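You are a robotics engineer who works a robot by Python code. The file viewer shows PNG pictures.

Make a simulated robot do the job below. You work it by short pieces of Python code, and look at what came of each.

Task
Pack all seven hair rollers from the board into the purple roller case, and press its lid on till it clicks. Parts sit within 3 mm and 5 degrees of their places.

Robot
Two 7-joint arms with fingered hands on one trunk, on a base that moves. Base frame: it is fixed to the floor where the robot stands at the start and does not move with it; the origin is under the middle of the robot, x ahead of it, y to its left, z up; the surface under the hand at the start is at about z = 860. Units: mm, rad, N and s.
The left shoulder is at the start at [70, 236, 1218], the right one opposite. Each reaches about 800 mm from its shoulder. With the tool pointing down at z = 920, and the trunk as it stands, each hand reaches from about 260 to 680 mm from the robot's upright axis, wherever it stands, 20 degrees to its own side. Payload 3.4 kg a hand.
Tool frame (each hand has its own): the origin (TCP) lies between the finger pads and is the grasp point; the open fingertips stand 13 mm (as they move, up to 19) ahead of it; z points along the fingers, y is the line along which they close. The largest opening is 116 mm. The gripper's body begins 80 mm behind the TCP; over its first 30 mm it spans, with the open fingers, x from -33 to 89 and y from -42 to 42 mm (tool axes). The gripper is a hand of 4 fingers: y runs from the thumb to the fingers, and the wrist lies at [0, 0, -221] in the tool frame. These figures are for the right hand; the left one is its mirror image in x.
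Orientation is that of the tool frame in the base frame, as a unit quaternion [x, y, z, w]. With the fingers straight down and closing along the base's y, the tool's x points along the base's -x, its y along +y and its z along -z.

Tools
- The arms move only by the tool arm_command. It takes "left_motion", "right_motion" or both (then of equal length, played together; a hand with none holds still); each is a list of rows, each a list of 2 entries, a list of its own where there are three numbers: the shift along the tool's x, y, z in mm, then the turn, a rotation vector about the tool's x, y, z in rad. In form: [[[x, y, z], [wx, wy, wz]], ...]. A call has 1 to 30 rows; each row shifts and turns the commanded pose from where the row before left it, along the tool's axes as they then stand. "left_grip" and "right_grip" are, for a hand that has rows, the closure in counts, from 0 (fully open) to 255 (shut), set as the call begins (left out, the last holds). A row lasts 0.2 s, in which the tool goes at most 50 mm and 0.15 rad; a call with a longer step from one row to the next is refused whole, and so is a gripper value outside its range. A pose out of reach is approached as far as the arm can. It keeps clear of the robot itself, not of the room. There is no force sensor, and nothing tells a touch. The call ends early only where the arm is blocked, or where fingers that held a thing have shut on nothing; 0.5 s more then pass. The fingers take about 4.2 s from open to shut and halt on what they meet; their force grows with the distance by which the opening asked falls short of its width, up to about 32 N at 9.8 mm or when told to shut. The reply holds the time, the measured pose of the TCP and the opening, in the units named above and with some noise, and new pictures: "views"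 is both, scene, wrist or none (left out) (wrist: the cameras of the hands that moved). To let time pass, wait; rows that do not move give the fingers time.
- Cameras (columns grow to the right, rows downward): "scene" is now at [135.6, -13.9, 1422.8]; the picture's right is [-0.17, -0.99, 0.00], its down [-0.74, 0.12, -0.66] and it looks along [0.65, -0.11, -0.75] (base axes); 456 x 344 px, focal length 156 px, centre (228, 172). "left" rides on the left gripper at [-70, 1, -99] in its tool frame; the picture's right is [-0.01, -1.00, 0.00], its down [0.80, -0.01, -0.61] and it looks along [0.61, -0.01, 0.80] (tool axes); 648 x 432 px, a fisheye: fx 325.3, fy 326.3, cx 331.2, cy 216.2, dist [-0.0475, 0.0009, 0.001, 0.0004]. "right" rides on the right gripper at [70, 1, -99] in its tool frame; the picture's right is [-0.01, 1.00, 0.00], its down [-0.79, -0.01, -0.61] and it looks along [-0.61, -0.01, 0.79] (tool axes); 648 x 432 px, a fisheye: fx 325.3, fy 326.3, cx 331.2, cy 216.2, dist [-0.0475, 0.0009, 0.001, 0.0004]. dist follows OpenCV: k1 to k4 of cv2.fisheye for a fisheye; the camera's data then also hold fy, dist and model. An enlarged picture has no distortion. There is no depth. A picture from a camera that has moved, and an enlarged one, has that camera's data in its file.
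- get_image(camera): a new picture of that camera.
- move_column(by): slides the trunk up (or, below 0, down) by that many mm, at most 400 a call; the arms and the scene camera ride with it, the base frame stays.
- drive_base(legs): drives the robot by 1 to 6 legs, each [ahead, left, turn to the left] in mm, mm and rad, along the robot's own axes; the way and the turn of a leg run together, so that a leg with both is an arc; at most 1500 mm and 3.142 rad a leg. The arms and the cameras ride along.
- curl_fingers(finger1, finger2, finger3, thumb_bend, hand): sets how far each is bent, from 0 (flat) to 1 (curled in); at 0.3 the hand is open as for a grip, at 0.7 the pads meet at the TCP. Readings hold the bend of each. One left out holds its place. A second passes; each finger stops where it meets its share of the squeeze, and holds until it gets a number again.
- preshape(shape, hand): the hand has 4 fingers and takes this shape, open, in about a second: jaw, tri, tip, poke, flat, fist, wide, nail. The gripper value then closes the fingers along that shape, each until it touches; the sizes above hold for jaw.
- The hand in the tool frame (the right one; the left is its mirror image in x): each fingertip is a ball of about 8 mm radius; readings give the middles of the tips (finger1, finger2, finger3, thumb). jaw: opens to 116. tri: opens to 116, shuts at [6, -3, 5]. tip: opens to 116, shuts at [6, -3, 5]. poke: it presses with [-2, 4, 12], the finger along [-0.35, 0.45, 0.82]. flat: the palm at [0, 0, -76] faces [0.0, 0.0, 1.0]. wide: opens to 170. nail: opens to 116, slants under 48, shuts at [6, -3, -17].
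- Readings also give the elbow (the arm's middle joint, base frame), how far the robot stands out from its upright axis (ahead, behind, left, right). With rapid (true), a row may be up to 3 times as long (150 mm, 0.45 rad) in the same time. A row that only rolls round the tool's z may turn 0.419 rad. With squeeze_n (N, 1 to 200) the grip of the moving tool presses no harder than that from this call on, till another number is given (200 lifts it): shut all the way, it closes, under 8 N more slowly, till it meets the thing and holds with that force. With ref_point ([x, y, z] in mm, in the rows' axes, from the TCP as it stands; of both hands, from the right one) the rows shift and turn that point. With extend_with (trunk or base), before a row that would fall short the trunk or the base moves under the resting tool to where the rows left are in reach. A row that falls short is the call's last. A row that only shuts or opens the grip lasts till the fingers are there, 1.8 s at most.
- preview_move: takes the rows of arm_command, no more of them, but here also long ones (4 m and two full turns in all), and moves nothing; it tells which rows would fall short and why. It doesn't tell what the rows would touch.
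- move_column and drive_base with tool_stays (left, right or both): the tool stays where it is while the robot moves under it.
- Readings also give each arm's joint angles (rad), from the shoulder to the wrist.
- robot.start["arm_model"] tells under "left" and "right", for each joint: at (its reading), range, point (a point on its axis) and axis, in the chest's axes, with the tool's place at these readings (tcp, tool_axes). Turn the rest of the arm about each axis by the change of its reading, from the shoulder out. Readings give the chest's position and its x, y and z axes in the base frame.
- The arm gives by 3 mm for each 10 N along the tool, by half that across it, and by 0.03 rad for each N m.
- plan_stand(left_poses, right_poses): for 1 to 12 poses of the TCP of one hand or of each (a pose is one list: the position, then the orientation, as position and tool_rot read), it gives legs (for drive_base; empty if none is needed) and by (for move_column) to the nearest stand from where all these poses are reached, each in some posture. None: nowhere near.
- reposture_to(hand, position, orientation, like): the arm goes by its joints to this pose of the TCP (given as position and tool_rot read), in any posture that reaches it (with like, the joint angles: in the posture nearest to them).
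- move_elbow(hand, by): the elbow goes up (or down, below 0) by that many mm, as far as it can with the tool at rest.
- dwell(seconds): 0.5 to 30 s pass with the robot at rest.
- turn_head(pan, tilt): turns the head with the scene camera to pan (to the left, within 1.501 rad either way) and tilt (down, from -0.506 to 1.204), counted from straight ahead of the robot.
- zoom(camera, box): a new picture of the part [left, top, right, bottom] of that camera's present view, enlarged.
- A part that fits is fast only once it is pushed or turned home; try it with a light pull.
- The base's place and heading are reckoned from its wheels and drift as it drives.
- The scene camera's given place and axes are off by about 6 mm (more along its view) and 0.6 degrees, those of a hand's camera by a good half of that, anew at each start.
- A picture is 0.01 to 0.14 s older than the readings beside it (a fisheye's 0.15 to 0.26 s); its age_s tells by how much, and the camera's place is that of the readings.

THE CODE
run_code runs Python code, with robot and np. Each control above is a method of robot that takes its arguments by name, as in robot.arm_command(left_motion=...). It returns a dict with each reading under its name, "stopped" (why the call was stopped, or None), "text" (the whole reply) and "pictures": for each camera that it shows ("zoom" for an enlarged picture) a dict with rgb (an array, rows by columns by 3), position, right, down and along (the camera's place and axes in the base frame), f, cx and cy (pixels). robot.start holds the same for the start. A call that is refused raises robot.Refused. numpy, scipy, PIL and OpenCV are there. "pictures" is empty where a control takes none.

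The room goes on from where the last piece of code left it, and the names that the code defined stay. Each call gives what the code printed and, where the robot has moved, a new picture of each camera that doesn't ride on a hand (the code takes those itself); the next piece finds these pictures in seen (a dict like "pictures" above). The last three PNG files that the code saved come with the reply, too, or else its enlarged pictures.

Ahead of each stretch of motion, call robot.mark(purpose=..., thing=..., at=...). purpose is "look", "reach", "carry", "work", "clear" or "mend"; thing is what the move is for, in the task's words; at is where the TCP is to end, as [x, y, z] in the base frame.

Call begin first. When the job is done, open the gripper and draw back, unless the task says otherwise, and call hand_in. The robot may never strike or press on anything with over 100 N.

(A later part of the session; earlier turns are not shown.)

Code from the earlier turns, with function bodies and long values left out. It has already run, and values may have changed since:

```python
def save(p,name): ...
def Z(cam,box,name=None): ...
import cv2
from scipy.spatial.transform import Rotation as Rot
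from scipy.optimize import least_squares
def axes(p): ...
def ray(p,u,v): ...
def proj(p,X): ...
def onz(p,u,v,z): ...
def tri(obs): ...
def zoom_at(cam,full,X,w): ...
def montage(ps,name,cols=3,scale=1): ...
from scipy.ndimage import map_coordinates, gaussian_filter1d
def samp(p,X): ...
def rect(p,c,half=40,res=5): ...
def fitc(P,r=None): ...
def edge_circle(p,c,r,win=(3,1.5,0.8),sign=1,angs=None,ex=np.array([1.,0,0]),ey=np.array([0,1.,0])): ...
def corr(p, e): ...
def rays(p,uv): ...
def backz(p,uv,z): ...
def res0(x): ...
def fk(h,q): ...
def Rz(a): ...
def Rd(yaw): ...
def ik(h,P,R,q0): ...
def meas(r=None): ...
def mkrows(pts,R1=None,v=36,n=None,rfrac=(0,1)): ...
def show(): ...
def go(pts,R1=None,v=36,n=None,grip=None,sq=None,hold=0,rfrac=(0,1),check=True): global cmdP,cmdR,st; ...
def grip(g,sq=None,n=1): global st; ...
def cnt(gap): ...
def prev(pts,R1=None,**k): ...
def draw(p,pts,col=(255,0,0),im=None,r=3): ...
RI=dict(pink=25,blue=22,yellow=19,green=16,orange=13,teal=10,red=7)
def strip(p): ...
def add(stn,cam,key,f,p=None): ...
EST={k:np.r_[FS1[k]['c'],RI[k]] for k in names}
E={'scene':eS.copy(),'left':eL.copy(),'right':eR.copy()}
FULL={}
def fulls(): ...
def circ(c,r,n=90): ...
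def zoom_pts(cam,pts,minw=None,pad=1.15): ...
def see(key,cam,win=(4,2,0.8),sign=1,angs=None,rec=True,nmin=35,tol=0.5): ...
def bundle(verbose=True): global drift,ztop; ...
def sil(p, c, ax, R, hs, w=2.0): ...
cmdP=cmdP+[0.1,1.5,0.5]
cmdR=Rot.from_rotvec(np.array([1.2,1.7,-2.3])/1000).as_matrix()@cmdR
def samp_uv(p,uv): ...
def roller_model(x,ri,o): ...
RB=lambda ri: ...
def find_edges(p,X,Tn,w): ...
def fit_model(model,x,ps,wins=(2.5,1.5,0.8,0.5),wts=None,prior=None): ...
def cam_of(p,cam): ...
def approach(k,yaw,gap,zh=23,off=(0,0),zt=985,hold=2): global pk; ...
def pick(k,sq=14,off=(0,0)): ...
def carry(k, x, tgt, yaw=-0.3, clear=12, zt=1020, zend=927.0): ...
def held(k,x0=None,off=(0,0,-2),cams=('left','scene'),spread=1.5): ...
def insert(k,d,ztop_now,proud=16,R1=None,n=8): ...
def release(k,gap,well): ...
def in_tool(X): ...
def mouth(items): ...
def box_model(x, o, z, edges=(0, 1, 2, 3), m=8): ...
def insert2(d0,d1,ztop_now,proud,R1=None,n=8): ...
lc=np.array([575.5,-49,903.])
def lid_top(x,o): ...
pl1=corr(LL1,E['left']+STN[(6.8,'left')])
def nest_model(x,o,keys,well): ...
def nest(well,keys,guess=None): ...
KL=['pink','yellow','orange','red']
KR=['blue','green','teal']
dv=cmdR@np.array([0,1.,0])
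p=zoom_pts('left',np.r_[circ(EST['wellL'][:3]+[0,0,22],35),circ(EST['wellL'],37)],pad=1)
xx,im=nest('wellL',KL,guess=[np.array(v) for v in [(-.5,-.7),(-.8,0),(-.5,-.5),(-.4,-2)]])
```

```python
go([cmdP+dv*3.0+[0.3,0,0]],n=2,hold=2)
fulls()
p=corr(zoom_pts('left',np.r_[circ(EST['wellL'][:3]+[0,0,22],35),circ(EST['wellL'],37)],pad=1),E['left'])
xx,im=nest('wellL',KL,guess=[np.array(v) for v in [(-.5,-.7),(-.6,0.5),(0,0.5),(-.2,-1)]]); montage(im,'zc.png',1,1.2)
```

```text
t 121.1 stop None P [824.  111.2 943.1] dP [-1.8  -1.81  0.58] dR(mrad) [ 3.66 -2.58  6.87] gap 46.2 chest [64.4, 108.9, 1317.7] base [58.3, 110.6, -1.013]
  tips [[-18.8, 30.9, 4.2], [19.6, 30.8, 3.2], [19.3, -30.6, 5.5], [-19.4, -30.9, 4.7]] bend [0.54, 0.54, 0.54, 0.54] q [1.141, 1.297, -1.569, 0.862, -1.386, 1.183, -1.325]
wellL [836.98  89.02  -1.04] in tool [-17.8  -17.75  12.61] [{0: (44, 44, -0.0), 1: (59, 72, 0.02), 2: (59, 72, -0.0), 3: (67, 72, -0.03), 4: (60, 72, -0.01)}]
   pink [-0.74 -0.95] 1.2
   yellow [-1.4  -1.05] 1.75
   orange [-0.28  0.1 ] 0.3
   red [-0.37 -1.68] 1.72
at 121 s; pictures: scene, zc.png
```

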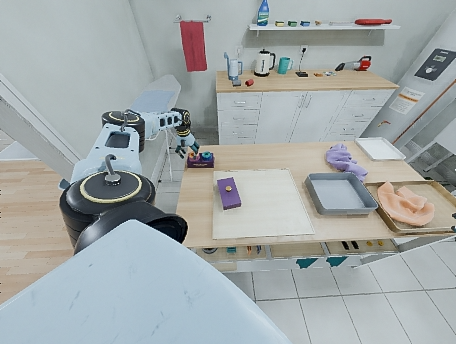

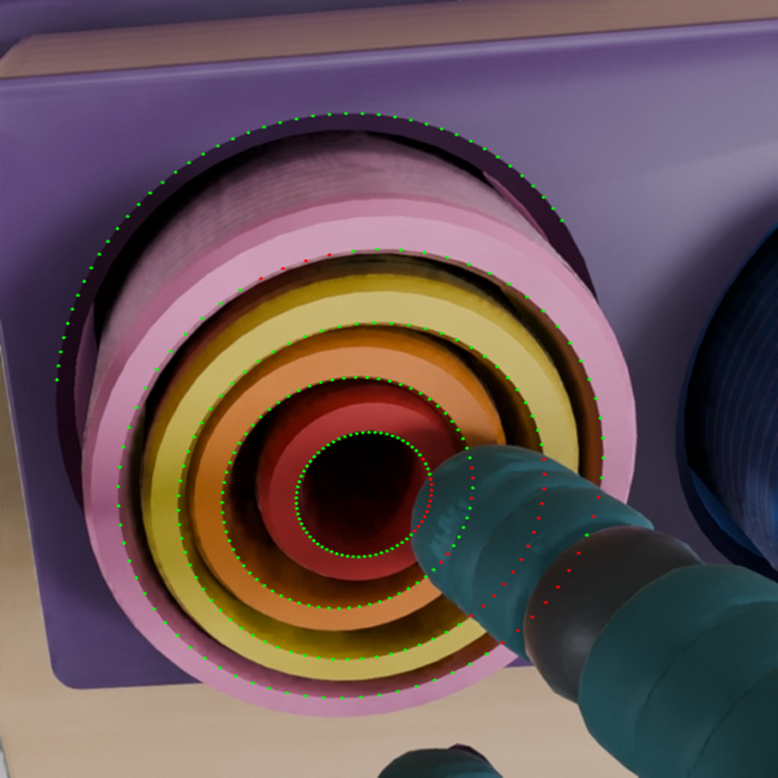

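```python
robot.mark(purpose='clear',thing='hair rollers in the case',at=(cmdP+[-15,-22,34]).tolist())
go([cmdP+[0,0,12],cmdP+[0,0,26],cmdP+[-15,-22,34]],n=4)
robot.mark(purpose='reach',thing='lid of the roller case',at=[576.5,-49.,898.])
st=robot.preshape(shape='jaw',hand='left'); show(); fulls()
xx,i1=nest('wellL',KL,guess=[np.array(v) for v in [(-.7,-.9),(-1.4,-1),(-.4,-.4),(-.5,-2)]])
xx,i2=nest('wellR',KR); montage(i1+i2,'zc.png',2)
def lid_model(x,o,dims=None):
    # x: centre of the skirt's lower edge (3), yaw of the long axis, tilt about long and short axis, [half long, half short, skirt height]
    a_,b_,h=x[6:9] if dims is None else dims
    Rl=Rz(x[3])@Rot.from_rotvec([x[4],x[5],0]).as_matrix(); c=x[:3]; ol=Rl.T@(o-c); X=[];N=[];G=[]
    for g,(n_,t_,d_,l_) in enumerate([((0,1,0),(1,0,0),b_,a_),((0,-1,0),(1,0,0),b_,a_),((1,0,0),(0,1,0),a_,b_),((-1,0,0),(0,1,0),a_,b_)]):
        n_=np.array(n_,float); t_=np.array(t_,float); front=ol@n_>d_
        for s_ in np.linspace(-1,1,36 if g<2 else 20):
            q=n_*d_+t_*s_*(l_-6)
            if front: X.append(q); N.append(t_); G.append(g)
            X.append(q+[0,0,h]); N.append(t_); G.append((20 if front else 10)+g)
    return c+np.array(X)@Rl.T,np.array(N)@Rl.T,np.array(G)
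pls=corr(zoom_pts('scene',np.r_[circ(lc+[40,0,0],52),circ(lc-[40,0,35],52)],pad=1.0),E['scene'])
xl,im,rep=fit_model(lid_model,[576.6,-49.3,868.7,0.012,0,0,76,42,33.5],[pls,pl1],wins=(2.5,1.5,1,.7),prior=lambda y:np.repeat(y[4:6]*200,20))
print(xl[:3],xl[3:6]*1000,xl[6:],rep); montage(im,'l.png',2,1.5)
```

```text
t 122.6 stop None P [808.1  90.  975.7] dP [-2.7  -1.01 -0.82] dR(mrad) [ 3.66 -2.58  6.87] gap 46.2 chest [64.4, 109.0, 1317.7] base [58.3, 110.6, -1.013]
  tips [[-18.8, 30.9, 4.2], [19.6, 30.8, 3.2], [19.3, -30.6, 5.5], [-19.4, -30.9, 4.7]] bend [0.54, 0.54, 0.54, 0.54] q [1.218, 1.372, -1.543, 1.056, -1.477, 1.258, -1.185]
t 123.5 stop None P [807.8  89.9 975.4] dP [-3.   -1.11 -1.12] dR(mrad) [ 3.66 -2.58  6.87] gap 115.0 chest [64.4, 108.9, 1317.7] base [58.3, 110.6, -1.013]
  tips [[-19.2, 64.4, 4.4], [19.6, 64.4, 4.7], [18.9, -64.4, 4.5], [-18.6, -65.2, 4.9]] bend [0.31, 0.31, 0.31, 0.3] q [1.216, 1.372, -1.543, 1.056, -1.477, 1.258, -1.185]
wellL [836.09  88.96   0.25] in tool [-26.73   7.13  45.98] [{0: (44, 44, 0.01), 1: (72, 72, 0.03), 2: (72, 72, 0.01), 3: (72, 72, -0.05), 4: (71, 72, -0.02)}]
   pink [-0.69 -0.95] 1.18
   yellow [-1.25 -0.93] 1.55
   orange [-0.17  0.19] 0.25
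   red [-0.39 -1.59] 1.64
wellR [820.87  19.95   0.41] in tool [-32.43 -63.31  45.72] [{0: (44, 44, 0.02), 1: (70, 72, 0.02), 2: (72, 72, -0.01), 3: (71, 72, -0.04)}]
   blue [-0.76 -1.1 ] 1.34
   green [-0.12 -0.56] 0.57
   teal [0.74 0.13] 0.75
[576.75 -49.25 869.28] [ 6.07  0.04 -0.  ] [76.07 42.06 33.41] [{0: (36, 36, 0.05), 3: (1, 20, 0.25), 11: (36, 36, 0.05), 12: (11, 20, -0.25), 20: (36, 36, -0.15), 23: (3, 20, -0.05)}, {1: (36, 36, 0.03), 3: (20, 20, 0.03), 10: (26, 36, 0.03), 12: (20, 20, 0.03), 21: (36, 36, -0.05), 23: (20, 20, -0.12)}]
at 123 s; pictures: scene, zc.png, l.png
```

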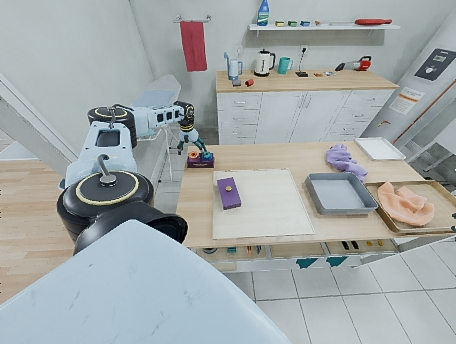

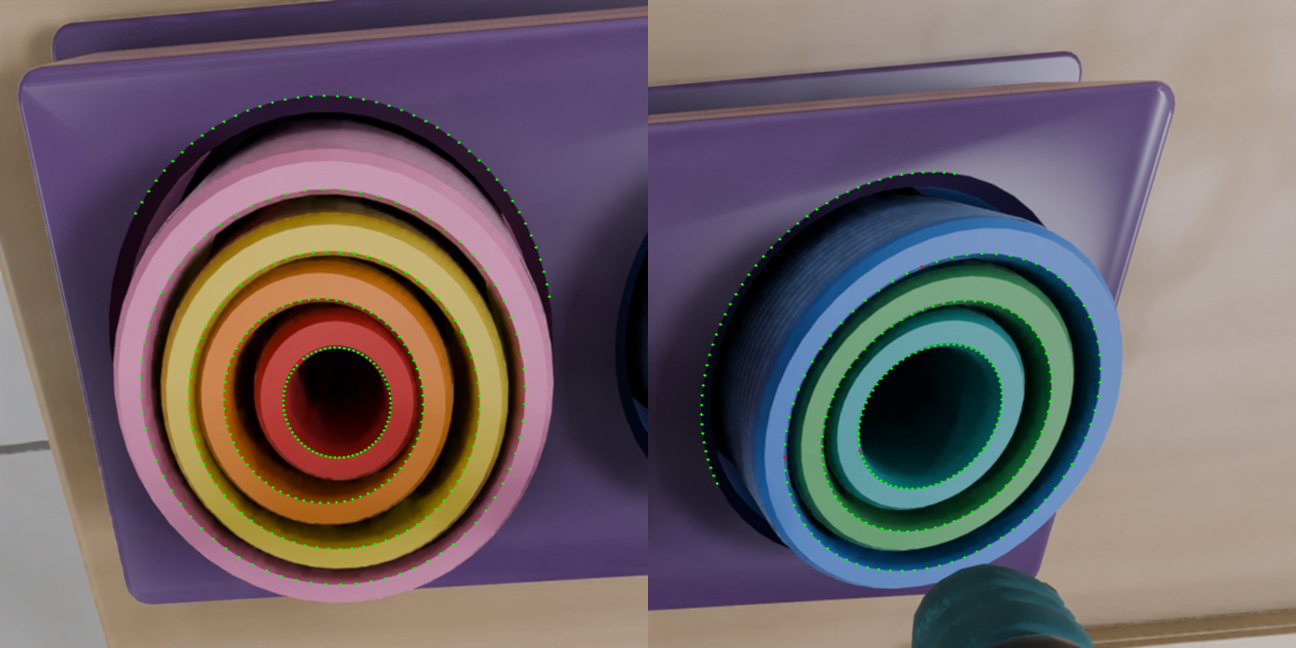

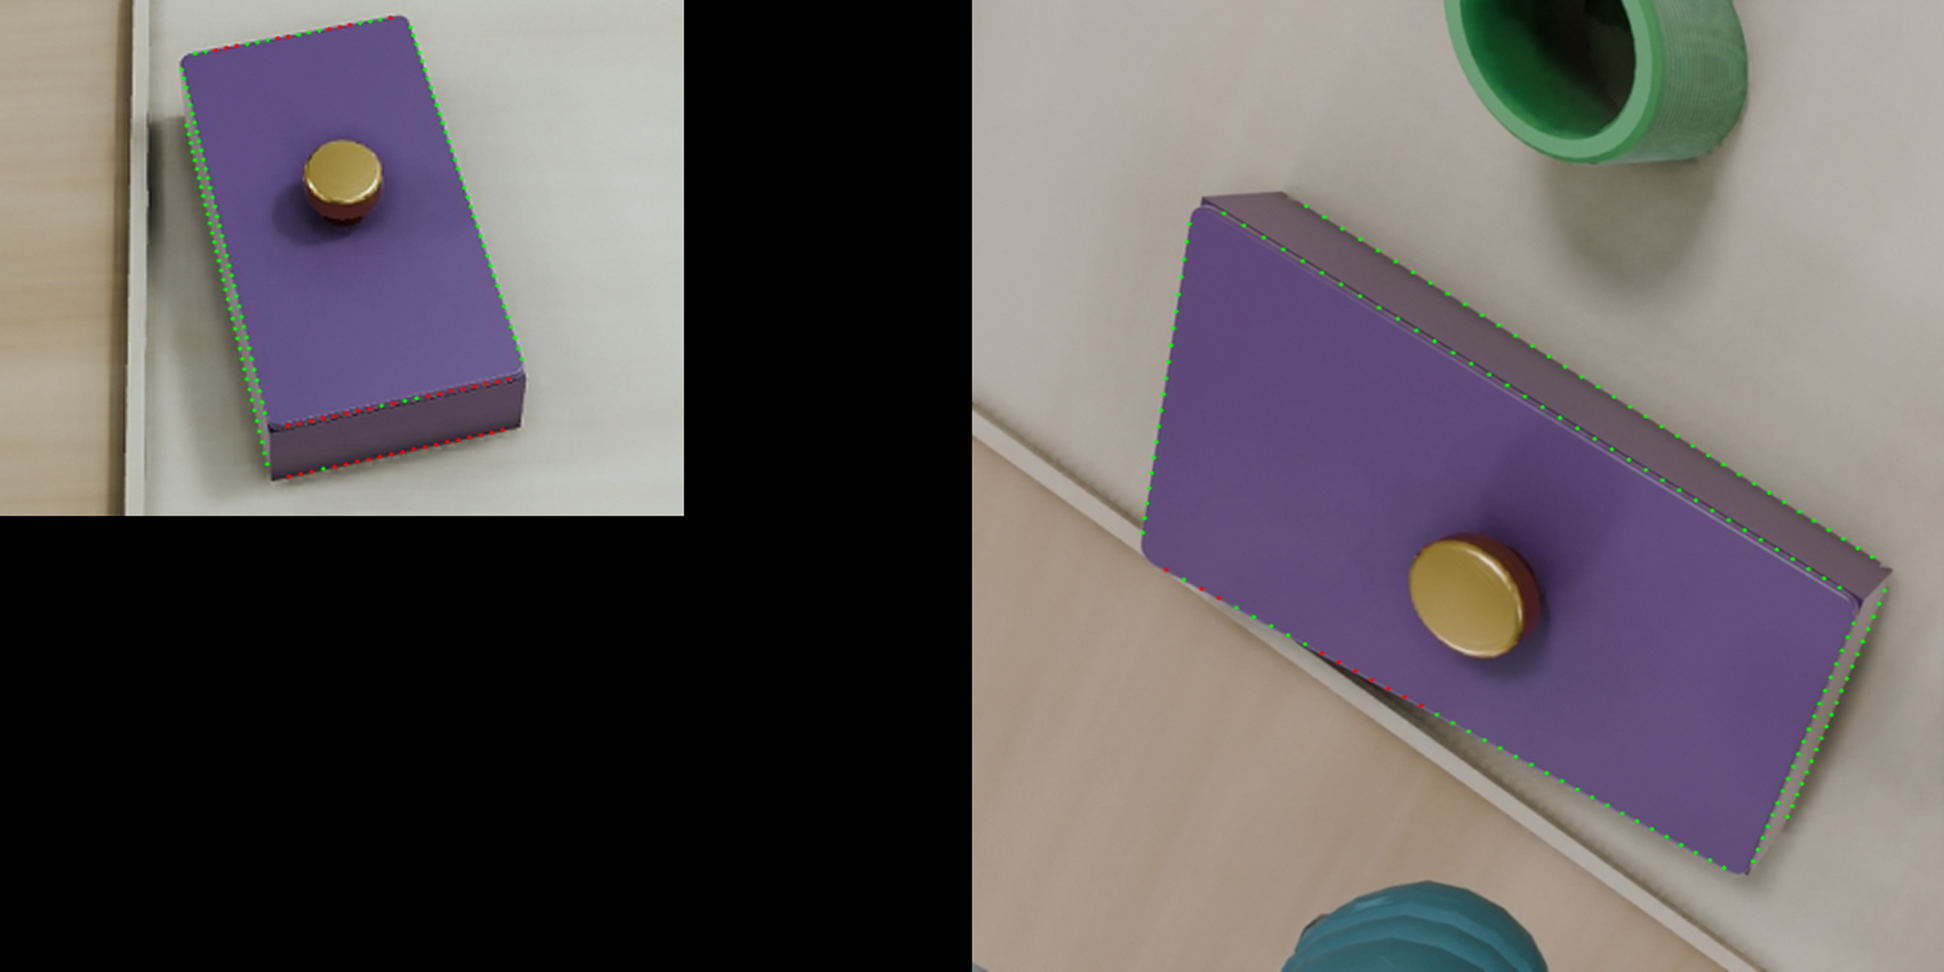

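```python
LD=xl[6:9].copy()
pk=np.r_[xl[:2],897.]+[1.2,1.3,0]
go([[*(cmdP[:2]+[-50,-28]),978],[*(pk[:2]+[15,8]),962],pk+[0,0,35]],Rd(0.004),grip=cnt(100),hold=2,v=40)
fulls()
def lid_pts(x,m=6):
    Rl=Rz(x[3]); return np.array([x[:3]+Rl@[sa*(LD[0]+m),sb*(LD[1]+m),h] for sa in(-1,0,1) for sb in(-1,0,1) for h in(0,35)])
def lid_fit(x0,cam='left',p=None,prior=None,wins=(2.5,1.5,1,.6)):
    p=p or corr(zoom_pts(cam,lid_pts(x0),pad=1.0),E[cam])
    x,im,rep=fit_model(lambda x,o:lid_model(x,o,LD),x0[:6],[p],wins=wins,prior=prior)
    print('lid',cam,x[:3],'yaw %.4f'%x[3],'tilt mrad',x[4:6]*1000,rep)
    if cam=='left':
        a_=in_tool(x[:3]); Rl=Rz(x[3])@Rot.from_rotvec([x[4],x[5],0]).as_matrix()
        print('   in tool',a_,'long axis',(in_tool(x[:3]+Rl[:,0])-a_)*1000,'up',(in_tool(x[:3]+Rl[:,2])-a_)*1000)
    return x,im
x1,im=lid_fit(xl); montage([FULL['left']]+im,'zc.png',2,1.3)
```

```text
t 126.5 stop None P [575.3 -50.5 931.9] dP [-2.65 -2.55 -0.1 ] dR(mrad) [ 0. -2. -0.] gap 100.6 chest [62.7, 108.9, 1318.1] base [58.3, 110.6, -1.013]
  tips [[-19.2, 58.1, 4.8], [19.1, 58.3, 4.7], [19.3, -57.3, 5.4], [-19.5, -58.3, 5.6]] bend [0.36, 0.36, 0.35, 0.35] q [1.166, 1.288, -1.623, 1.862, -1.826, 1.185, 0.075]
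lid left [576.69 -49.24 868.74] yaw 0.0055 tilt mrad [-2.15  2.78] [{10: (32, 36, -0.05), 11: (36, 36, 0.13), 12: (20, 20, 0.01), 13: (20, 20, 0.04)}]
   in tool [ 1.09  1.45 63.59] long axis [-999.95    3.06    9.42] up [  -9.42    1.41 -999.95]
at 127 s; pictures: scene, zc.png
```

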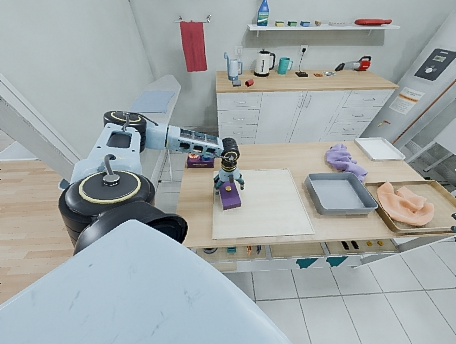

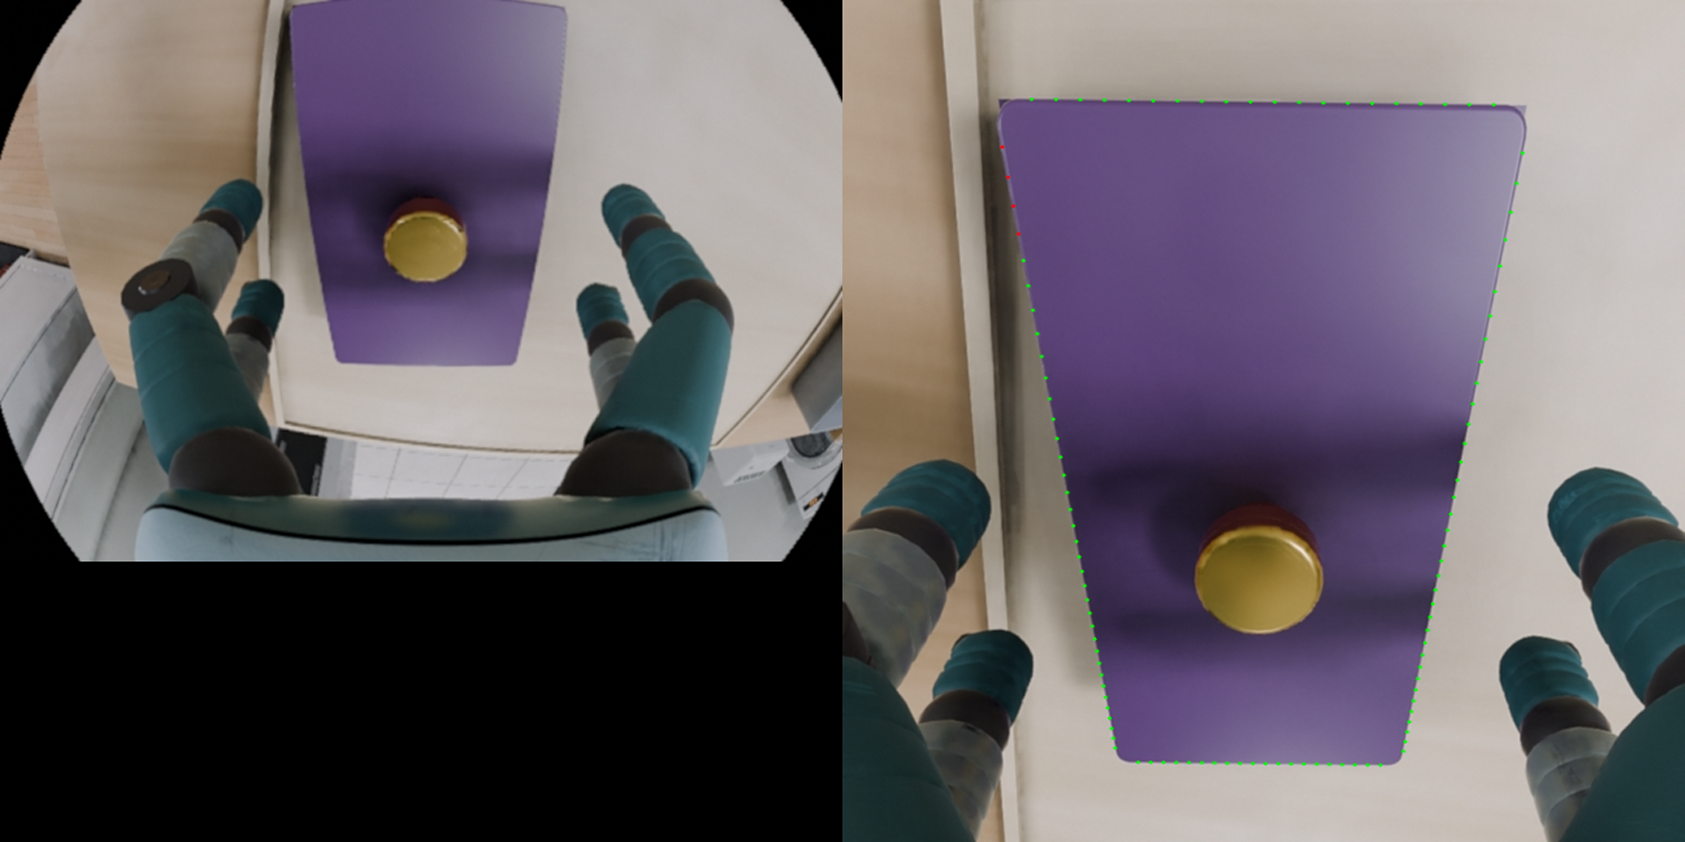

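```python
pk=cmdP+cmdR@np.array([0.7,1.2,35.])
go([pk],n=3); grip(255,sq=200)
fulls()
x2,im=lid_fit(x1); x2s,i2=lid_fit(x2,'scene',prior=lambda y:np.repeat(np.r_[(y[2]-x2[2])*.5,(y[4:6]-x2[4:6])*30],20))
montage([FULL['left']]+im+i2,'zc.png',3)
```

```text
t 127.6 stop None P [575.7 -49.6 897.5] dP [-1.55 -2.85  0.5 ] dR(mrad) [ 2. -2. -2.] gap 100.6 chest [62.8, 108.8, 1318.1] base [58.3, 110.6, -1.013]
  tips [[-19.2, 58.1, 4.8], [19.1, 58.3, 4.7], [19.3, -57.3, 5.4], [-19.5, -58.3, 5.6]] bend [0.36, 0.36, 0.35, 0.35] q [1.103, 1.239, -1.648, 1.792, -1.862, 1.105, 0.075]
t 129.4 stop None P [575.7 -49.5 897.4] dP [-1.55 -2.75  0.4 ] dR(mrad) [ 2. -2. -0.] gap 76.3 chest [62.8, 108.7, 1318.1] base [58.3, 110.6, -1.013]
  tips [[-18.6, 48.7, 4.3], [18.7, 46.9, 5.6], [19.3, -46.3, 5.3], [-19.4, -45.4, 3.9]] bend [0.43, 0.43, 0.44, 0.45] q [1.103, 1.239, -1.648, 1.792, -1.861, 1.105, 0.075]
lid left [576.02 -47.37 870.19] yaw 0.0158 tilt mrad [-2.19  0.4 ] [{10: (30, 36, -0.21), 11: (32, 36, 0.12), 12: (20, 20, 0.0), 13: (20, 20, 0.03)}]
   in tool [ 0.51  0.97 28.11] long axis [-999.92   11.9     4.63] up [  -4.59    3.19 -999.98]
lid scene [575.71 -47.91 870.18] yaw 0.0148 tilt mrad [-2.1  -0.04] [{0: (21, 36, -0.05), 3: (20, 20, -0.05), 11: (22, 36, 0.05), 12: (2, 20, -0.0), 20: (13, 36, -0.05), 23: (8, 20, 0.0)}]
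at 129 s; pictures: scene, zc.png
```

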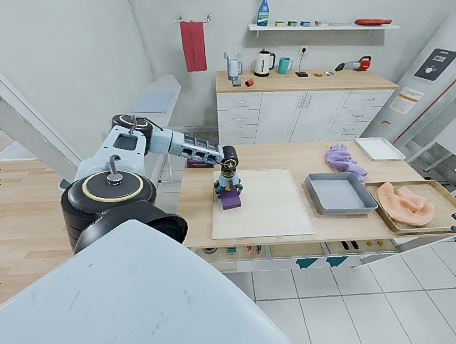

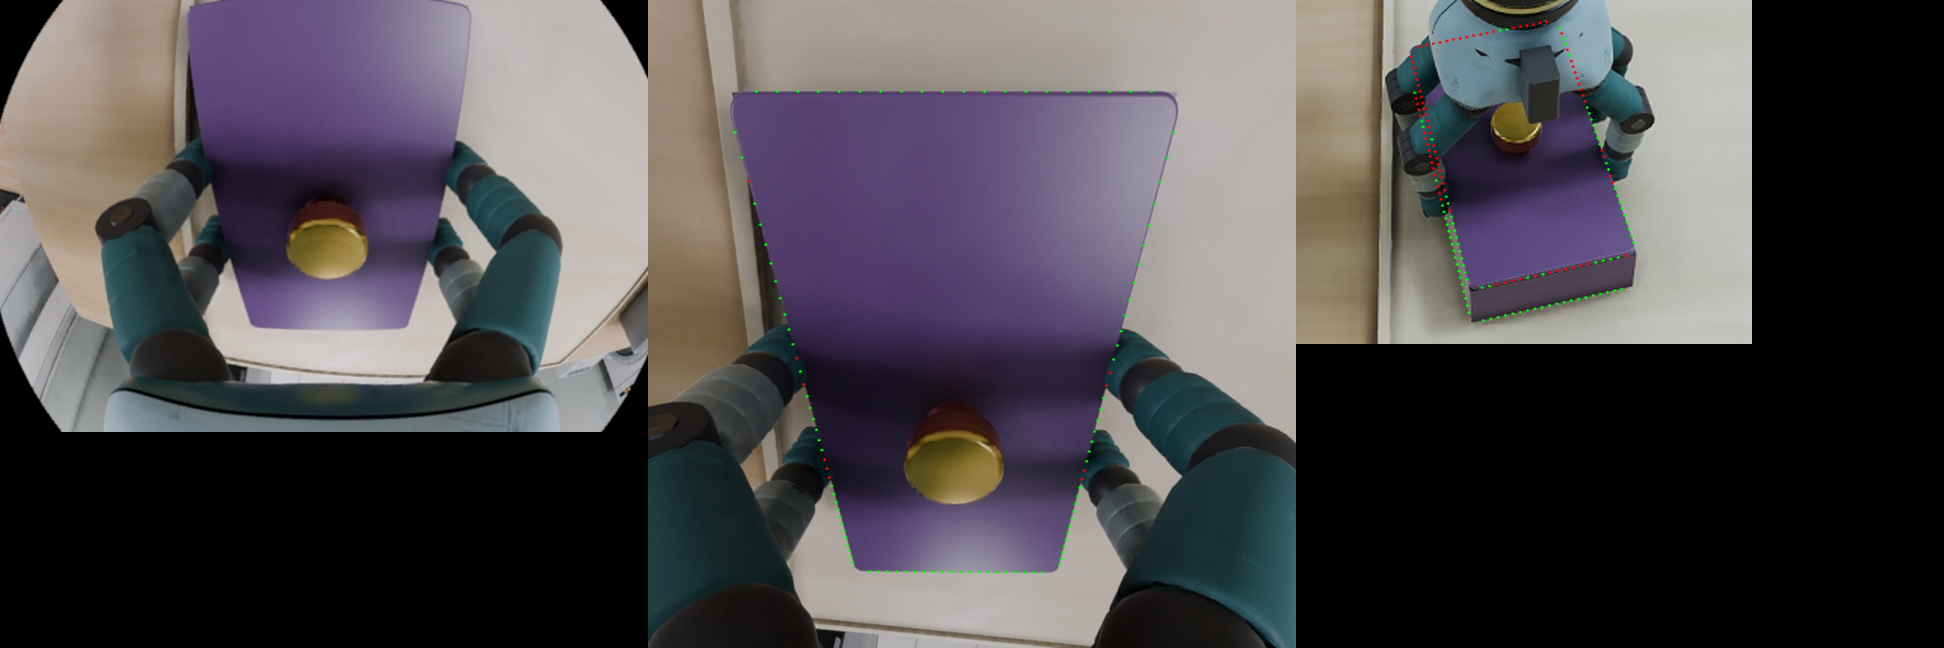

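```python
CC=np.array([829.25,54.7,908.7]); YW=1.3553; uL=np.array([np.cos(YW),np.sin(YW),0]); vL=np.array([-uL[1],uL[0],0])
R1=Rd(YW-0.011)
Pal=np.r_[CC[:2],968]+[1.7,1.9,0]-R1@np.array([0.4,0.7,0])
P1=Pal-28*uL
pts=[cmdP+[0,0,45],cmdP+[30,8,82],P1+[-40,-22,10],P1]
path=prev(pts,R1,rfrac=(.08,.97)); print(path)
robot.mark(purpose='carry',thing='lid of the roller case',at=[829.,55.,928.])
go(pts,R1,rfrac=(.08,.97),hold=2); fulls()
xg=np.r_[cmdP-[1.7,1.9,27.3]+R1@np.array([.4,.7,0]),YW,0,0]
x3,im=lid_fit(xg)
pe=corr(Z('left',[190,0,470,110]),E['left'])
ps=corr(zoom_pts('scene',np.r_[lid_pts(x3),lid_pts(np.r_[CC[:2],862,YW])],pad=1),E['scene'])
montage(im+[pe,ps],'zc.png',3)
```

```text
every row is in reach
left fingertips at the last pose, as now bent (base frame): [[781.0, 58.0, 963.0], [774.0, 20.0, 963.0], [864.0, 0.0, 964.0], [872.0, 37.0, 965.0]]
[[577.27 -46.75 900.57]
 [577.67 -46.64 911.28]
 [579.69 -46.1  929.02]
 [587.18 -44.1  952.69]
 [604.99 -39.4  968.81]
 [628.61 -33.25 974.71]
 [652.82 -26.96 977.32]
 [677.15 -20.65 978.37]
 [701.5  -14.33 978.46]
 [725.76  -7.71 978.05]
 [749.86  -0.55 977.14]
 [773.71   7.3  975.6 ]
 [797.01  16.06 973.18]
 [813.22  23.13 970.68]
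 [822.66  27.82 968.74]
 [825.73  29.48 968.  ]]
t 133.8 stop None P [823.5  29.1 968.9] dP [-2.23 -0.38  0.9 ] dR(mrad) [4.38 0.93 1.12] gap 75.9 chest [63.6, 108.4, 1317.1] base [58.3, 110.6, -1.013]
  tips [[-18.6, 48.7, 4.3], [18.7, 46.9, 5.6], [19.3, -46.3, 5.3], [-19.4, -45.4, 3.9]] bend [0.43, 0.43, 0.44, 0.45] q [1.192, 1.105, -1.421, 0.747, -1.546, 1.318, 0.412]
lid left [824.41  27.49 941.02] yaw 1.3536 tilt mrad [-1.85 -0.69] [{10: (31, 36, -0.12), 11: (30, 36, 0.0), 12: (16, 20, 0.0), 13: (20, 20, 0.03)}]
   in tool [ 0.48  0.93 28.22] long axis [-999.93   12.05    1.6 ] up [  -1.56    3.84 -999.99]
at 134 s; pictures: scene, zc.png
```

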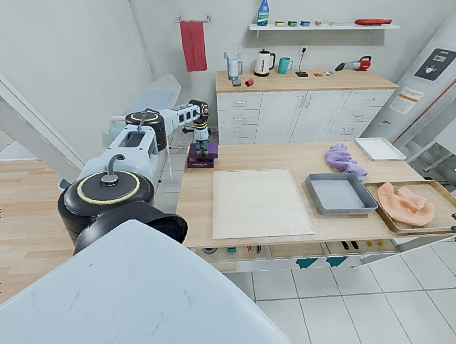

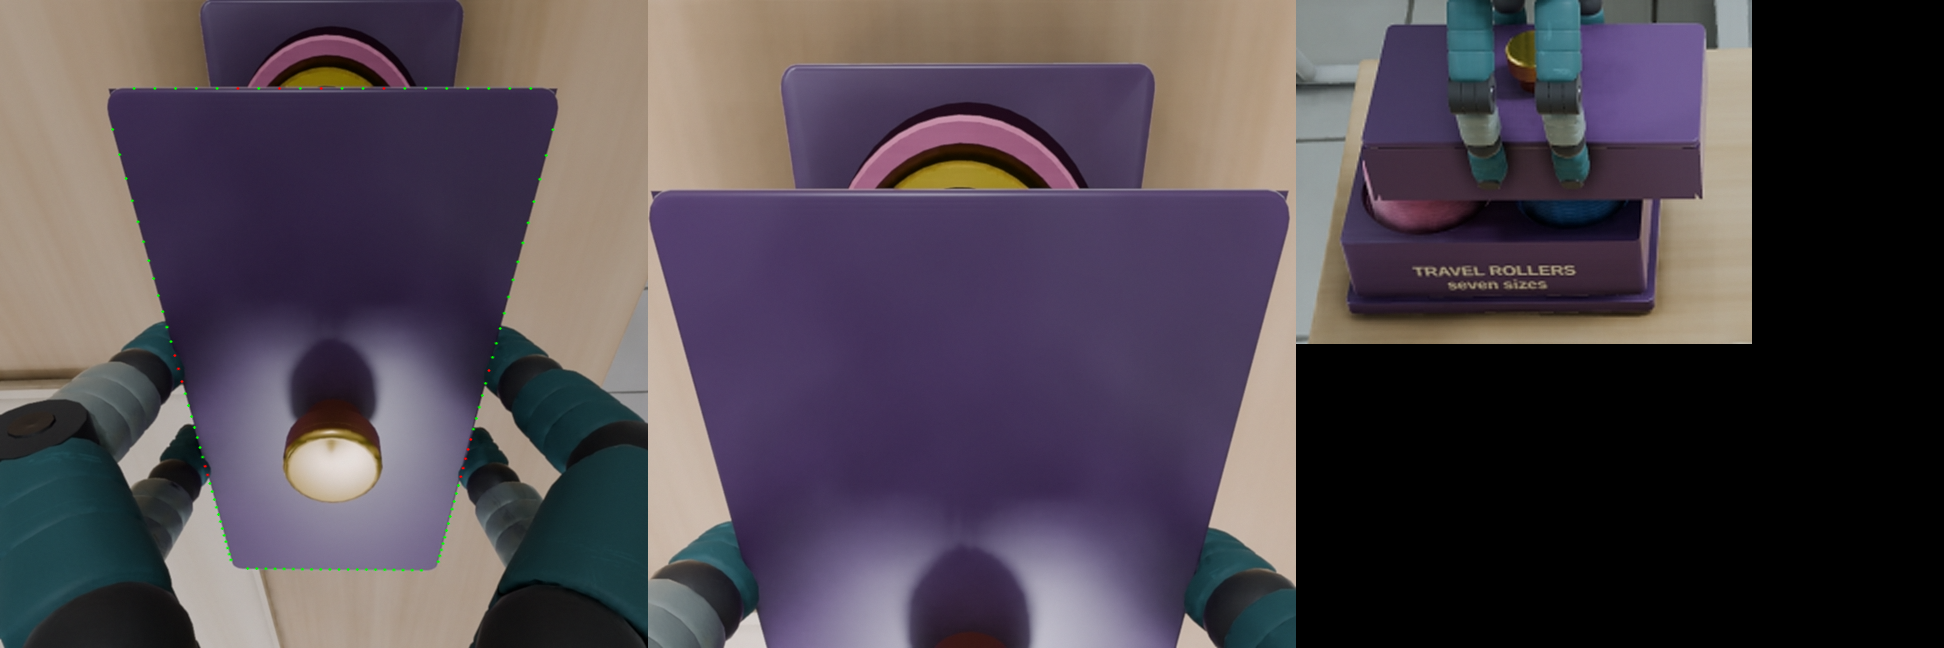

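```python
def caseend_model(x,o):
    u=np.array([np.cos(x[3]),np.sin(x[3]),0]); v=np.array([-u[1],u[0],0]); c=np.r_[x[:2],908+x[2]]; X=[];N=[];G=[]
    for t in np.linspace(-32,32,33): X.append(c+u*71.44+v*t); N.append(v); G.append(0)
    for g,sg in ((1,1),(2,-1)):
        for t in np.linspace(54,67,14): X.append(c+u*t+v*sg*37.73); N.append(u); G.append(g)
    for a_ in np.radians(np.arange(-48,49,3)):
        X.append(c+[0,0,.7]+u*34.0+32.27*(np.cos(a_)*u+np.sin(a_)*v)); N.append(-np.sin(a_)*u+np.cos(a_)*v); G.append(3)
    return np.array(X),np.array(N),np.array(G)
xe,i1,rep=fit_model(caseend_model,[*CC[:2],0,YW],[pe],wins=(2,1.3,.8,.5)); print('case',xe[:3],'%.4f'%xe[3],rep)
d=np.r_[xe[:2]-x3[:2],0]; print('left: shift',d,'along',d@uL,'across',d@vL,'dyaw',xe[3]-x3[3],'height',x3[2]-908.7-xe[2])
x3s,i2=lid_fit(x3,'scene',p=ps,prior=lambda y:np.repeat(np.r_[(y[2]-(x3[2]-xe[2]))*.5,(y[4:6]-x3[4:6])*30],20))
d=np.r_[CC[:2]-x3s[:2],0]; print('scene: shift',d,'along',d@uL,'across',d@vL)
mouth([('wellL','scene',np.r_[125:235:3]),('wellR','scene',np.r_[120:230:3])])
montage(i1+i2,'zc.png',2,1.5)
```

```text
case [829.63  54.19  -0.25] 1.3629 [{0: (33, 33, 0.01), 1: (14, 14, -0.03), 2: (14, 14, -0.03), 3: (31, 33, 0.01)}]
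left: shift [ 5.22 26.7   0.  ] along 27.201789073991648 across 0.6072850513053548 dyaw 0.009389178433208523 height 32.571125465896635
lid scene [823.48  28.25 941.26] yaw 1.3694 tilt mrad [-2.42  0.2 ] [{0: (9, 36, -0.14), 3: (12, 20, 0.05), 11: (17, 36, 0.05), 12: (6, 20, 0.09), 20: (20, 36, 0.05), 23: (12, 20, -0.14)}]
scene: shift [ 5.77 26.45  0.  ] along 27.069495292767986 across 0.023565908181055077
wellL  scene  [835.91  87.96 908.7 ] d [-0.54 -0.01] D 63.44 n 32 rms 0.15 BAD
    fixed r [836.51  87.89]
wellR  scene  [820.21  18.64 908.7 ] d [-1.15 -0.26] D 56.51 n 29 rms 0.21 BAD
    fixed r [821.49  18.51]
at 134 s; pictures: zc.png
```

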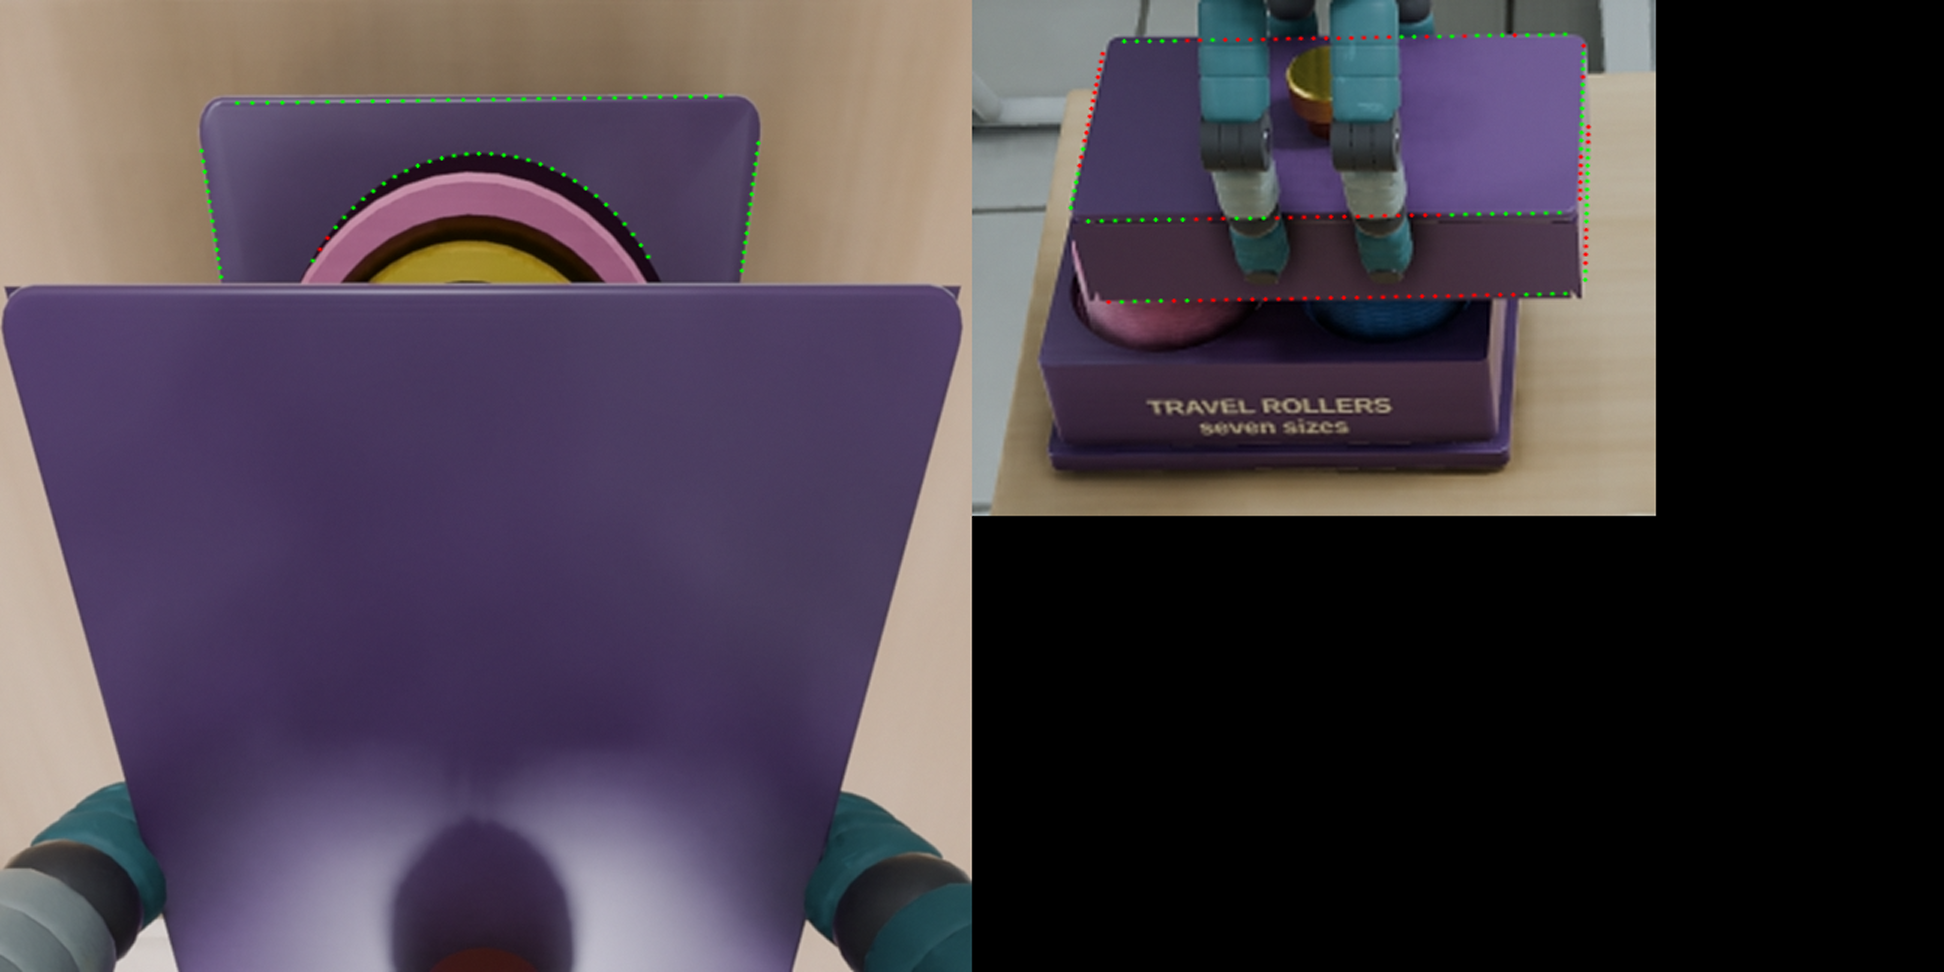

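```python
def line_fit(p,c,t,n,ts,w=2.5,ch=(1,0,-1),sign=1):
    ss=np.arange(-w,w,0.04); X=c+np.array(ts)[:,None,None]*t+ss[None,:,None]*n
    I=samp(p,X)@np.array(ch,float); sc=p['f']/((c-p['position'])@p['along'])
    g=np.nan_to_num(gaussian_filter1d(I,0.9/sc/0.04,axis=1,order=1))*sign
    e=ss[g.argmax(1)]; ts=np.array(ts,float)
    s=least_squares(lambda q:q[0]+q[1]*ts-e,[np.median(e),0],loss='soft_l1',f_scale=.1)
    return s.x[0],s.x[1]*np.cross(t,n)[2],np.std(s.fun)
Zv=np.array([0,0,1.])
c0=np.r_[CC[:2],907.8]
print('case end',line_fit(pe,c0+uL*71.44,vL,uL,np.arange(-31,31.1,1)))
print('case +v',line_fit(pe,c0+uL*61+vL*37.73,uL,vL,np.arange(-6,6.1,.5)),'-v',line_fit(pe,c0+uL*61-vL*37.73,uL,-vL,np.arange(-6,6.1,.5)))
pli=corr(zoom_pts('left',lid_pts(x3),pad=1.0),E['left'])
l0=np.r_[CC[:2],x3[2]+LD[2]]-27*uL
print('lid end',line_fit(pe,l0+uL*LD[0],vL,uL,np.r_[-38:-24,24:39]),'far end',line_fit(pli,l0-uL*LD[0],vL,-uL,np.r_[-35:36]))
tsl=np.r_[-68:-52,-22:-8,28:69]
print('lid +v',line_fit(pli,l0+vL*LD[1],uL,vL,tsl),'-v',line_fit(pli,l0-vL*LD[1],uL,-vL,tsl))
def scene_lines(ps,lb,with_top=True):
    r={}
    r['lid back']=line_fit(ps,lb+Zv*LD[2]-vL*LD[1],uL,-vL,np.r_[-68:-32,48:69],ch=(0,1,-1))
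    r['lid left']=line_fit(ps,lb+Zv*LD[2]+uL*LD[0],vL,uL,np.r_[-35:30],ch=(0,1,-1))
    r['lid right low']=line_fit(ps,lb-uL*LD[0],vL,-uL,np.r_[-35:36],ch=(1,1,1))
    r['lid seam']=line_fit(ps,lb+Zv*(LD[2]-1)+vL*LD[1],uL,vL,np.r_[-70:-32,32:70],ch=(1,0,-1))
    r['flange low']=line_fit(ps,np.r_[CC[:2],861]+vL*42,uL,vL,np.r_[-68:69],w=4,ch=(1,0,-1))
    if with_top: r['case top']=line_fit(ps,c0+vL*37.73,uL,vL,np.r_[-66:67],ch=(1,0,0))
    for k,v in r.items(): print('  ',k,'%.2f mm %.1f mrad (sd %.2f)'%(v[0],v[1]*1000,v[2]))
    return r
SL0=scene_lines(ps,np.r_[CC[:2],941.3]-27*uL)
```

```text
case end (np.float64(-0.042907286576347174), np.float64(-0.000523963238762799), np.float64(0.017463351283366922))
case +v (np.float64(0.015371780094000658), np.float64(-0.0007101648634094347), np.float64(0.01702589728485453)) -v (np.float64(0.06466423004642181), np.float64(-0.002968955691330694), np.float64(0.02085149746329453))
lid end (np.float64(-0.5325320138404388), np.float64(-0.0007654167966231916), np.float64(0.03278389155884614)) far end (np.float64(0.7254588412207729), np.float64(-0.003796400271160145), np.float64(0.08005462289208974))
lid +v (np.float64(-1.2407211123979007), np.float64(0.001026960221381673), np.float64(0.9664384552535917)) -v (np.float64(0.9642243741809042), np.float64(-0.0027459601108442613), np.float64(0.7689661163131165))
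   lid back 0.91 mm -4.6 mrad (sd 0.10)
   lid left -0.57 mm -0.3 mrad (sd 0.06)
   lid right low -0.89 mm -28.0 mrad (sd 0.91)
   lid seam -1.71 mm -2.5 mrad (sd 0.06)
   flange low -1.04 mm -31.1 mrad (sd 1.03)
   case top -1.04 mm -6.1 mrad (sd 0.76)
at 134 s; pictures: 462_zoom.png
```

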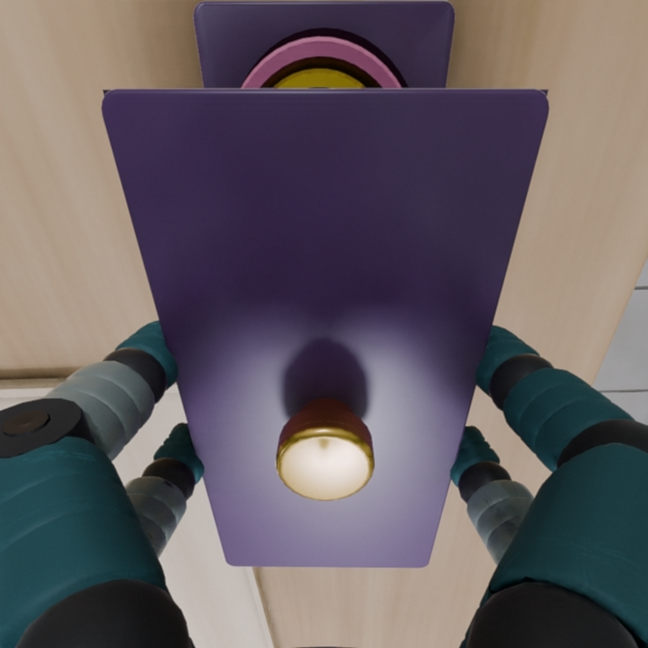

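```python
Pa=cmdP+27.6*uL+1.1*vL
go([Pa,Pa-[0,0,10],Pa-[0,0,27]],Rz(0.002)@cmdR,n=5,hold=2); fulls()
xg=np.r_[CC[:2],914.1,YW,0,0]
x4,im=lid_fit(xg)
ps=corr(zoom_pts('scene',np.r_[lid_pts(xg),lid_pts(np.r_[CC[:2],862,YW])],pad=1),E['scene'])
SL1=scene_lines(ps,np.r_[CC[:2],914.3],False)
montage(im+[cv2.resize(ps['rgb'],None,fx=1.88,fy=1.88,interpolation=cv2.INTER_CUBIC)],'zc.png',2)
```

```text
t 135.2 stop None P [829.   54.4 942.5] dP [-1.56 -2.28  1.5 ] dR(mrad) [ 1.56  1.25 -0.88] gap 75.9 chest [63.7, 108.4, 1317.1] base [58.3, 110.6, -1.013]
  tips [[-18.6, 48.7, 4.3], [18.7, 46.9, 5.6], [19.3, -46.3, 5.3], [-19.4, -45.4, 3.9]] bend [0.43, 0.43, 0.44, 0.45] q [1.114, 1.11, -1.414, 0.688, -1.499, 1.255, 0.335]
lid left [828.46  55.21 912.83] yaw 1.3541 tilt mrad [-2.06 -2.9 ] [{10: (31, 36, -0.13), 11: (31, 36, -0.01), 12: (20, 20, -0.01), 13: (20, 20, 0.05)}]
   in tool [ 0.49  0.95 28.27] long axis [-999.93   11.9     1.42] up [  -1.38    3.48 -999.99]
   lid back -0.63 mm -6.4 mrad (sd 0.37)
   lid left -0.31 mm 0.5 mrad (sd 0.08)
   lid right low -0.18 mm -5.4 mrad (sd 1.21)
   lid seam -0.93 mm -7.8 mrad (sd 0.13)
   flange low -0.86 mm -14.8 mrad (sd 1.97)
at 135 s; pictures: scene, zc.png
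```

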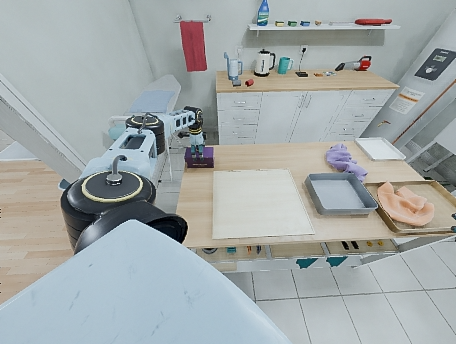

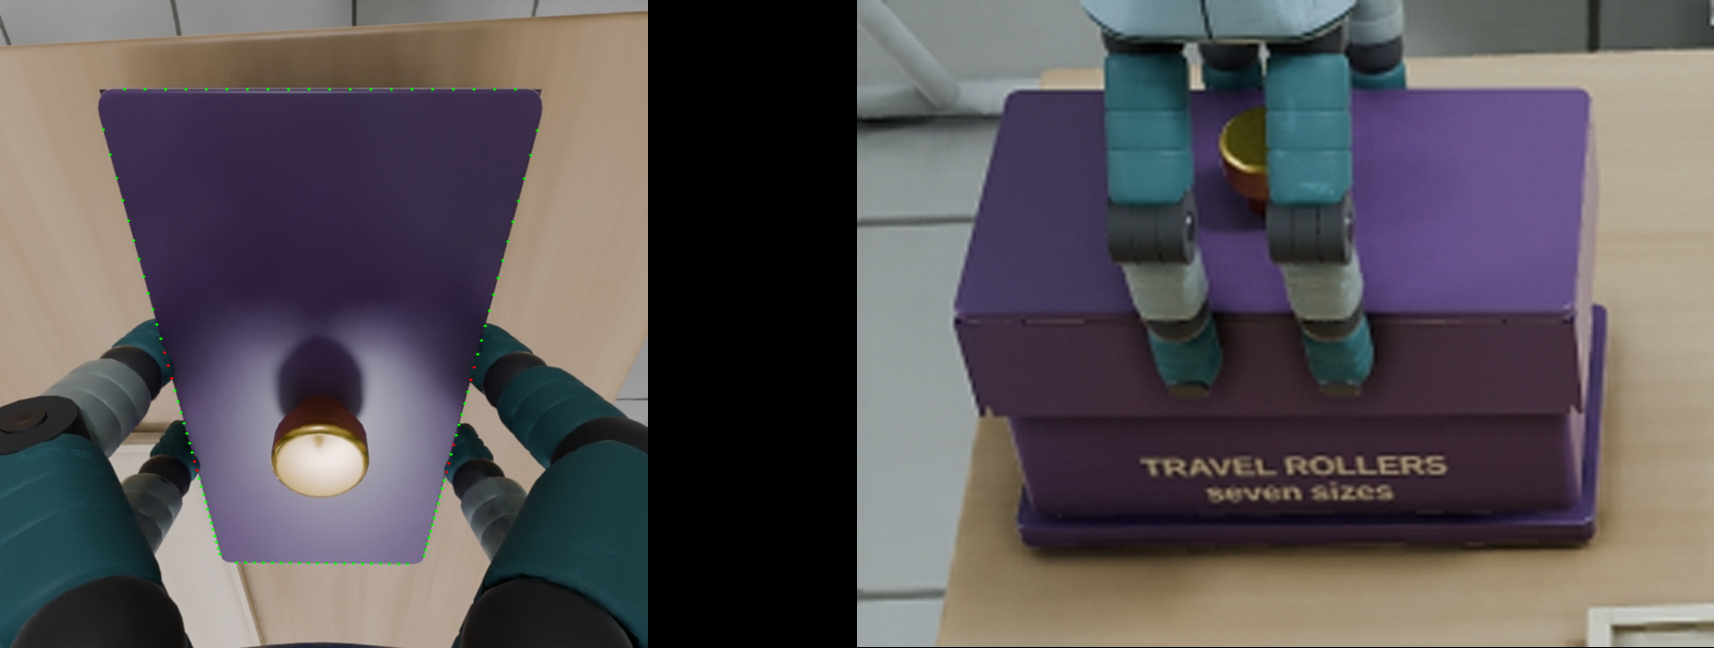

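```python
def lid_state(name='zc.png'):
    fulls(); P,R=meas(); xg=np.r_[CC[:2],P[2]-28.2,YW,0,0]
    x,im=lid_fit(xg,wins=(3.5,2.5,1.5,1,.6))
    ps=corr(zoom_pts('scene',np.r_[lid_pts(np.r_[CC[:2],914,YW]),lid_pts(np.r_[CC[:2],862,YW])],pad=1),E['scene'])
    lb=np.r_[CC[:2],xg[2]]; out=[]
    for ts in (np.r_[-70:-34],np.r_[34:70]):
        e=line_fit(ps,lb+Zv*(LD[2]-1)+vL*(LD[1]-.7)+uL*ts.mean(),uL,-Zv,ts-ts.mean(),ch=(1,0,-1),w=7); out.append((round(xg[2]-e[0],2),round(e[2],2)))
    print('lower edge z by scene (right, left end)',out)
    montage(im+[cv2.resize(ps['rgb'],None,fx=1.88,fy=1.88,interpolation=cv2.INTER_CUBIC)],name,2)
    return ps
Pb=cmdP+0.3*uL+0.2*vL
robot.mark(purpose='work',thing='lid of the roller case',at=[float(Pb[0]),float(Pb[1]),927.])
go([Pb-[0,0,3],Pb-[0,0,18]],Rz(0.002)@cmdR,n=6,hold=2)
lid_state();
```

```text
t 136.9 stop None P [828.3  56.2 930.5] dP [-2.13 -0.81  7.5 ] dR(mrad) [-2.81  0.31 -1.32] gap 75.8 chest [61.7, 108.8, 1318.7] base [58.3, 110.6, -1.013]
  tips [[-19.4, 47.1, 5.3], [18.7, 46.9, 5.6], [19.3, -46.3, 5.3], [-18.8, -45.7, 4.0]] bend [0.43, 0.43, 0.44, 0.45] q [1.089, 1.068, -1.407, 0.613, -1.484, 1.232, 0.304]
lid left [828.8   54.67 903.79] yaw 1.3569 tilt mrad [-2.27  2.21] [{10: (31, 36, -0.05), 11: (31, 36, 0.01), 12: (20, 20, 0.01), 13: (20, 20, 0.01)}]
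   in tool [ 0.52  0.46 27.76] long axis [-999.95    9.47    2.81] up [  -2.79    1.99 -999.99]
lower edge z by scene (right, left end) [(np.float64(903.32), np.float64(0.13)), (np.float64(903.12), np.float64(0.17))]
at 137 s; pictures: scene, zc.png
```

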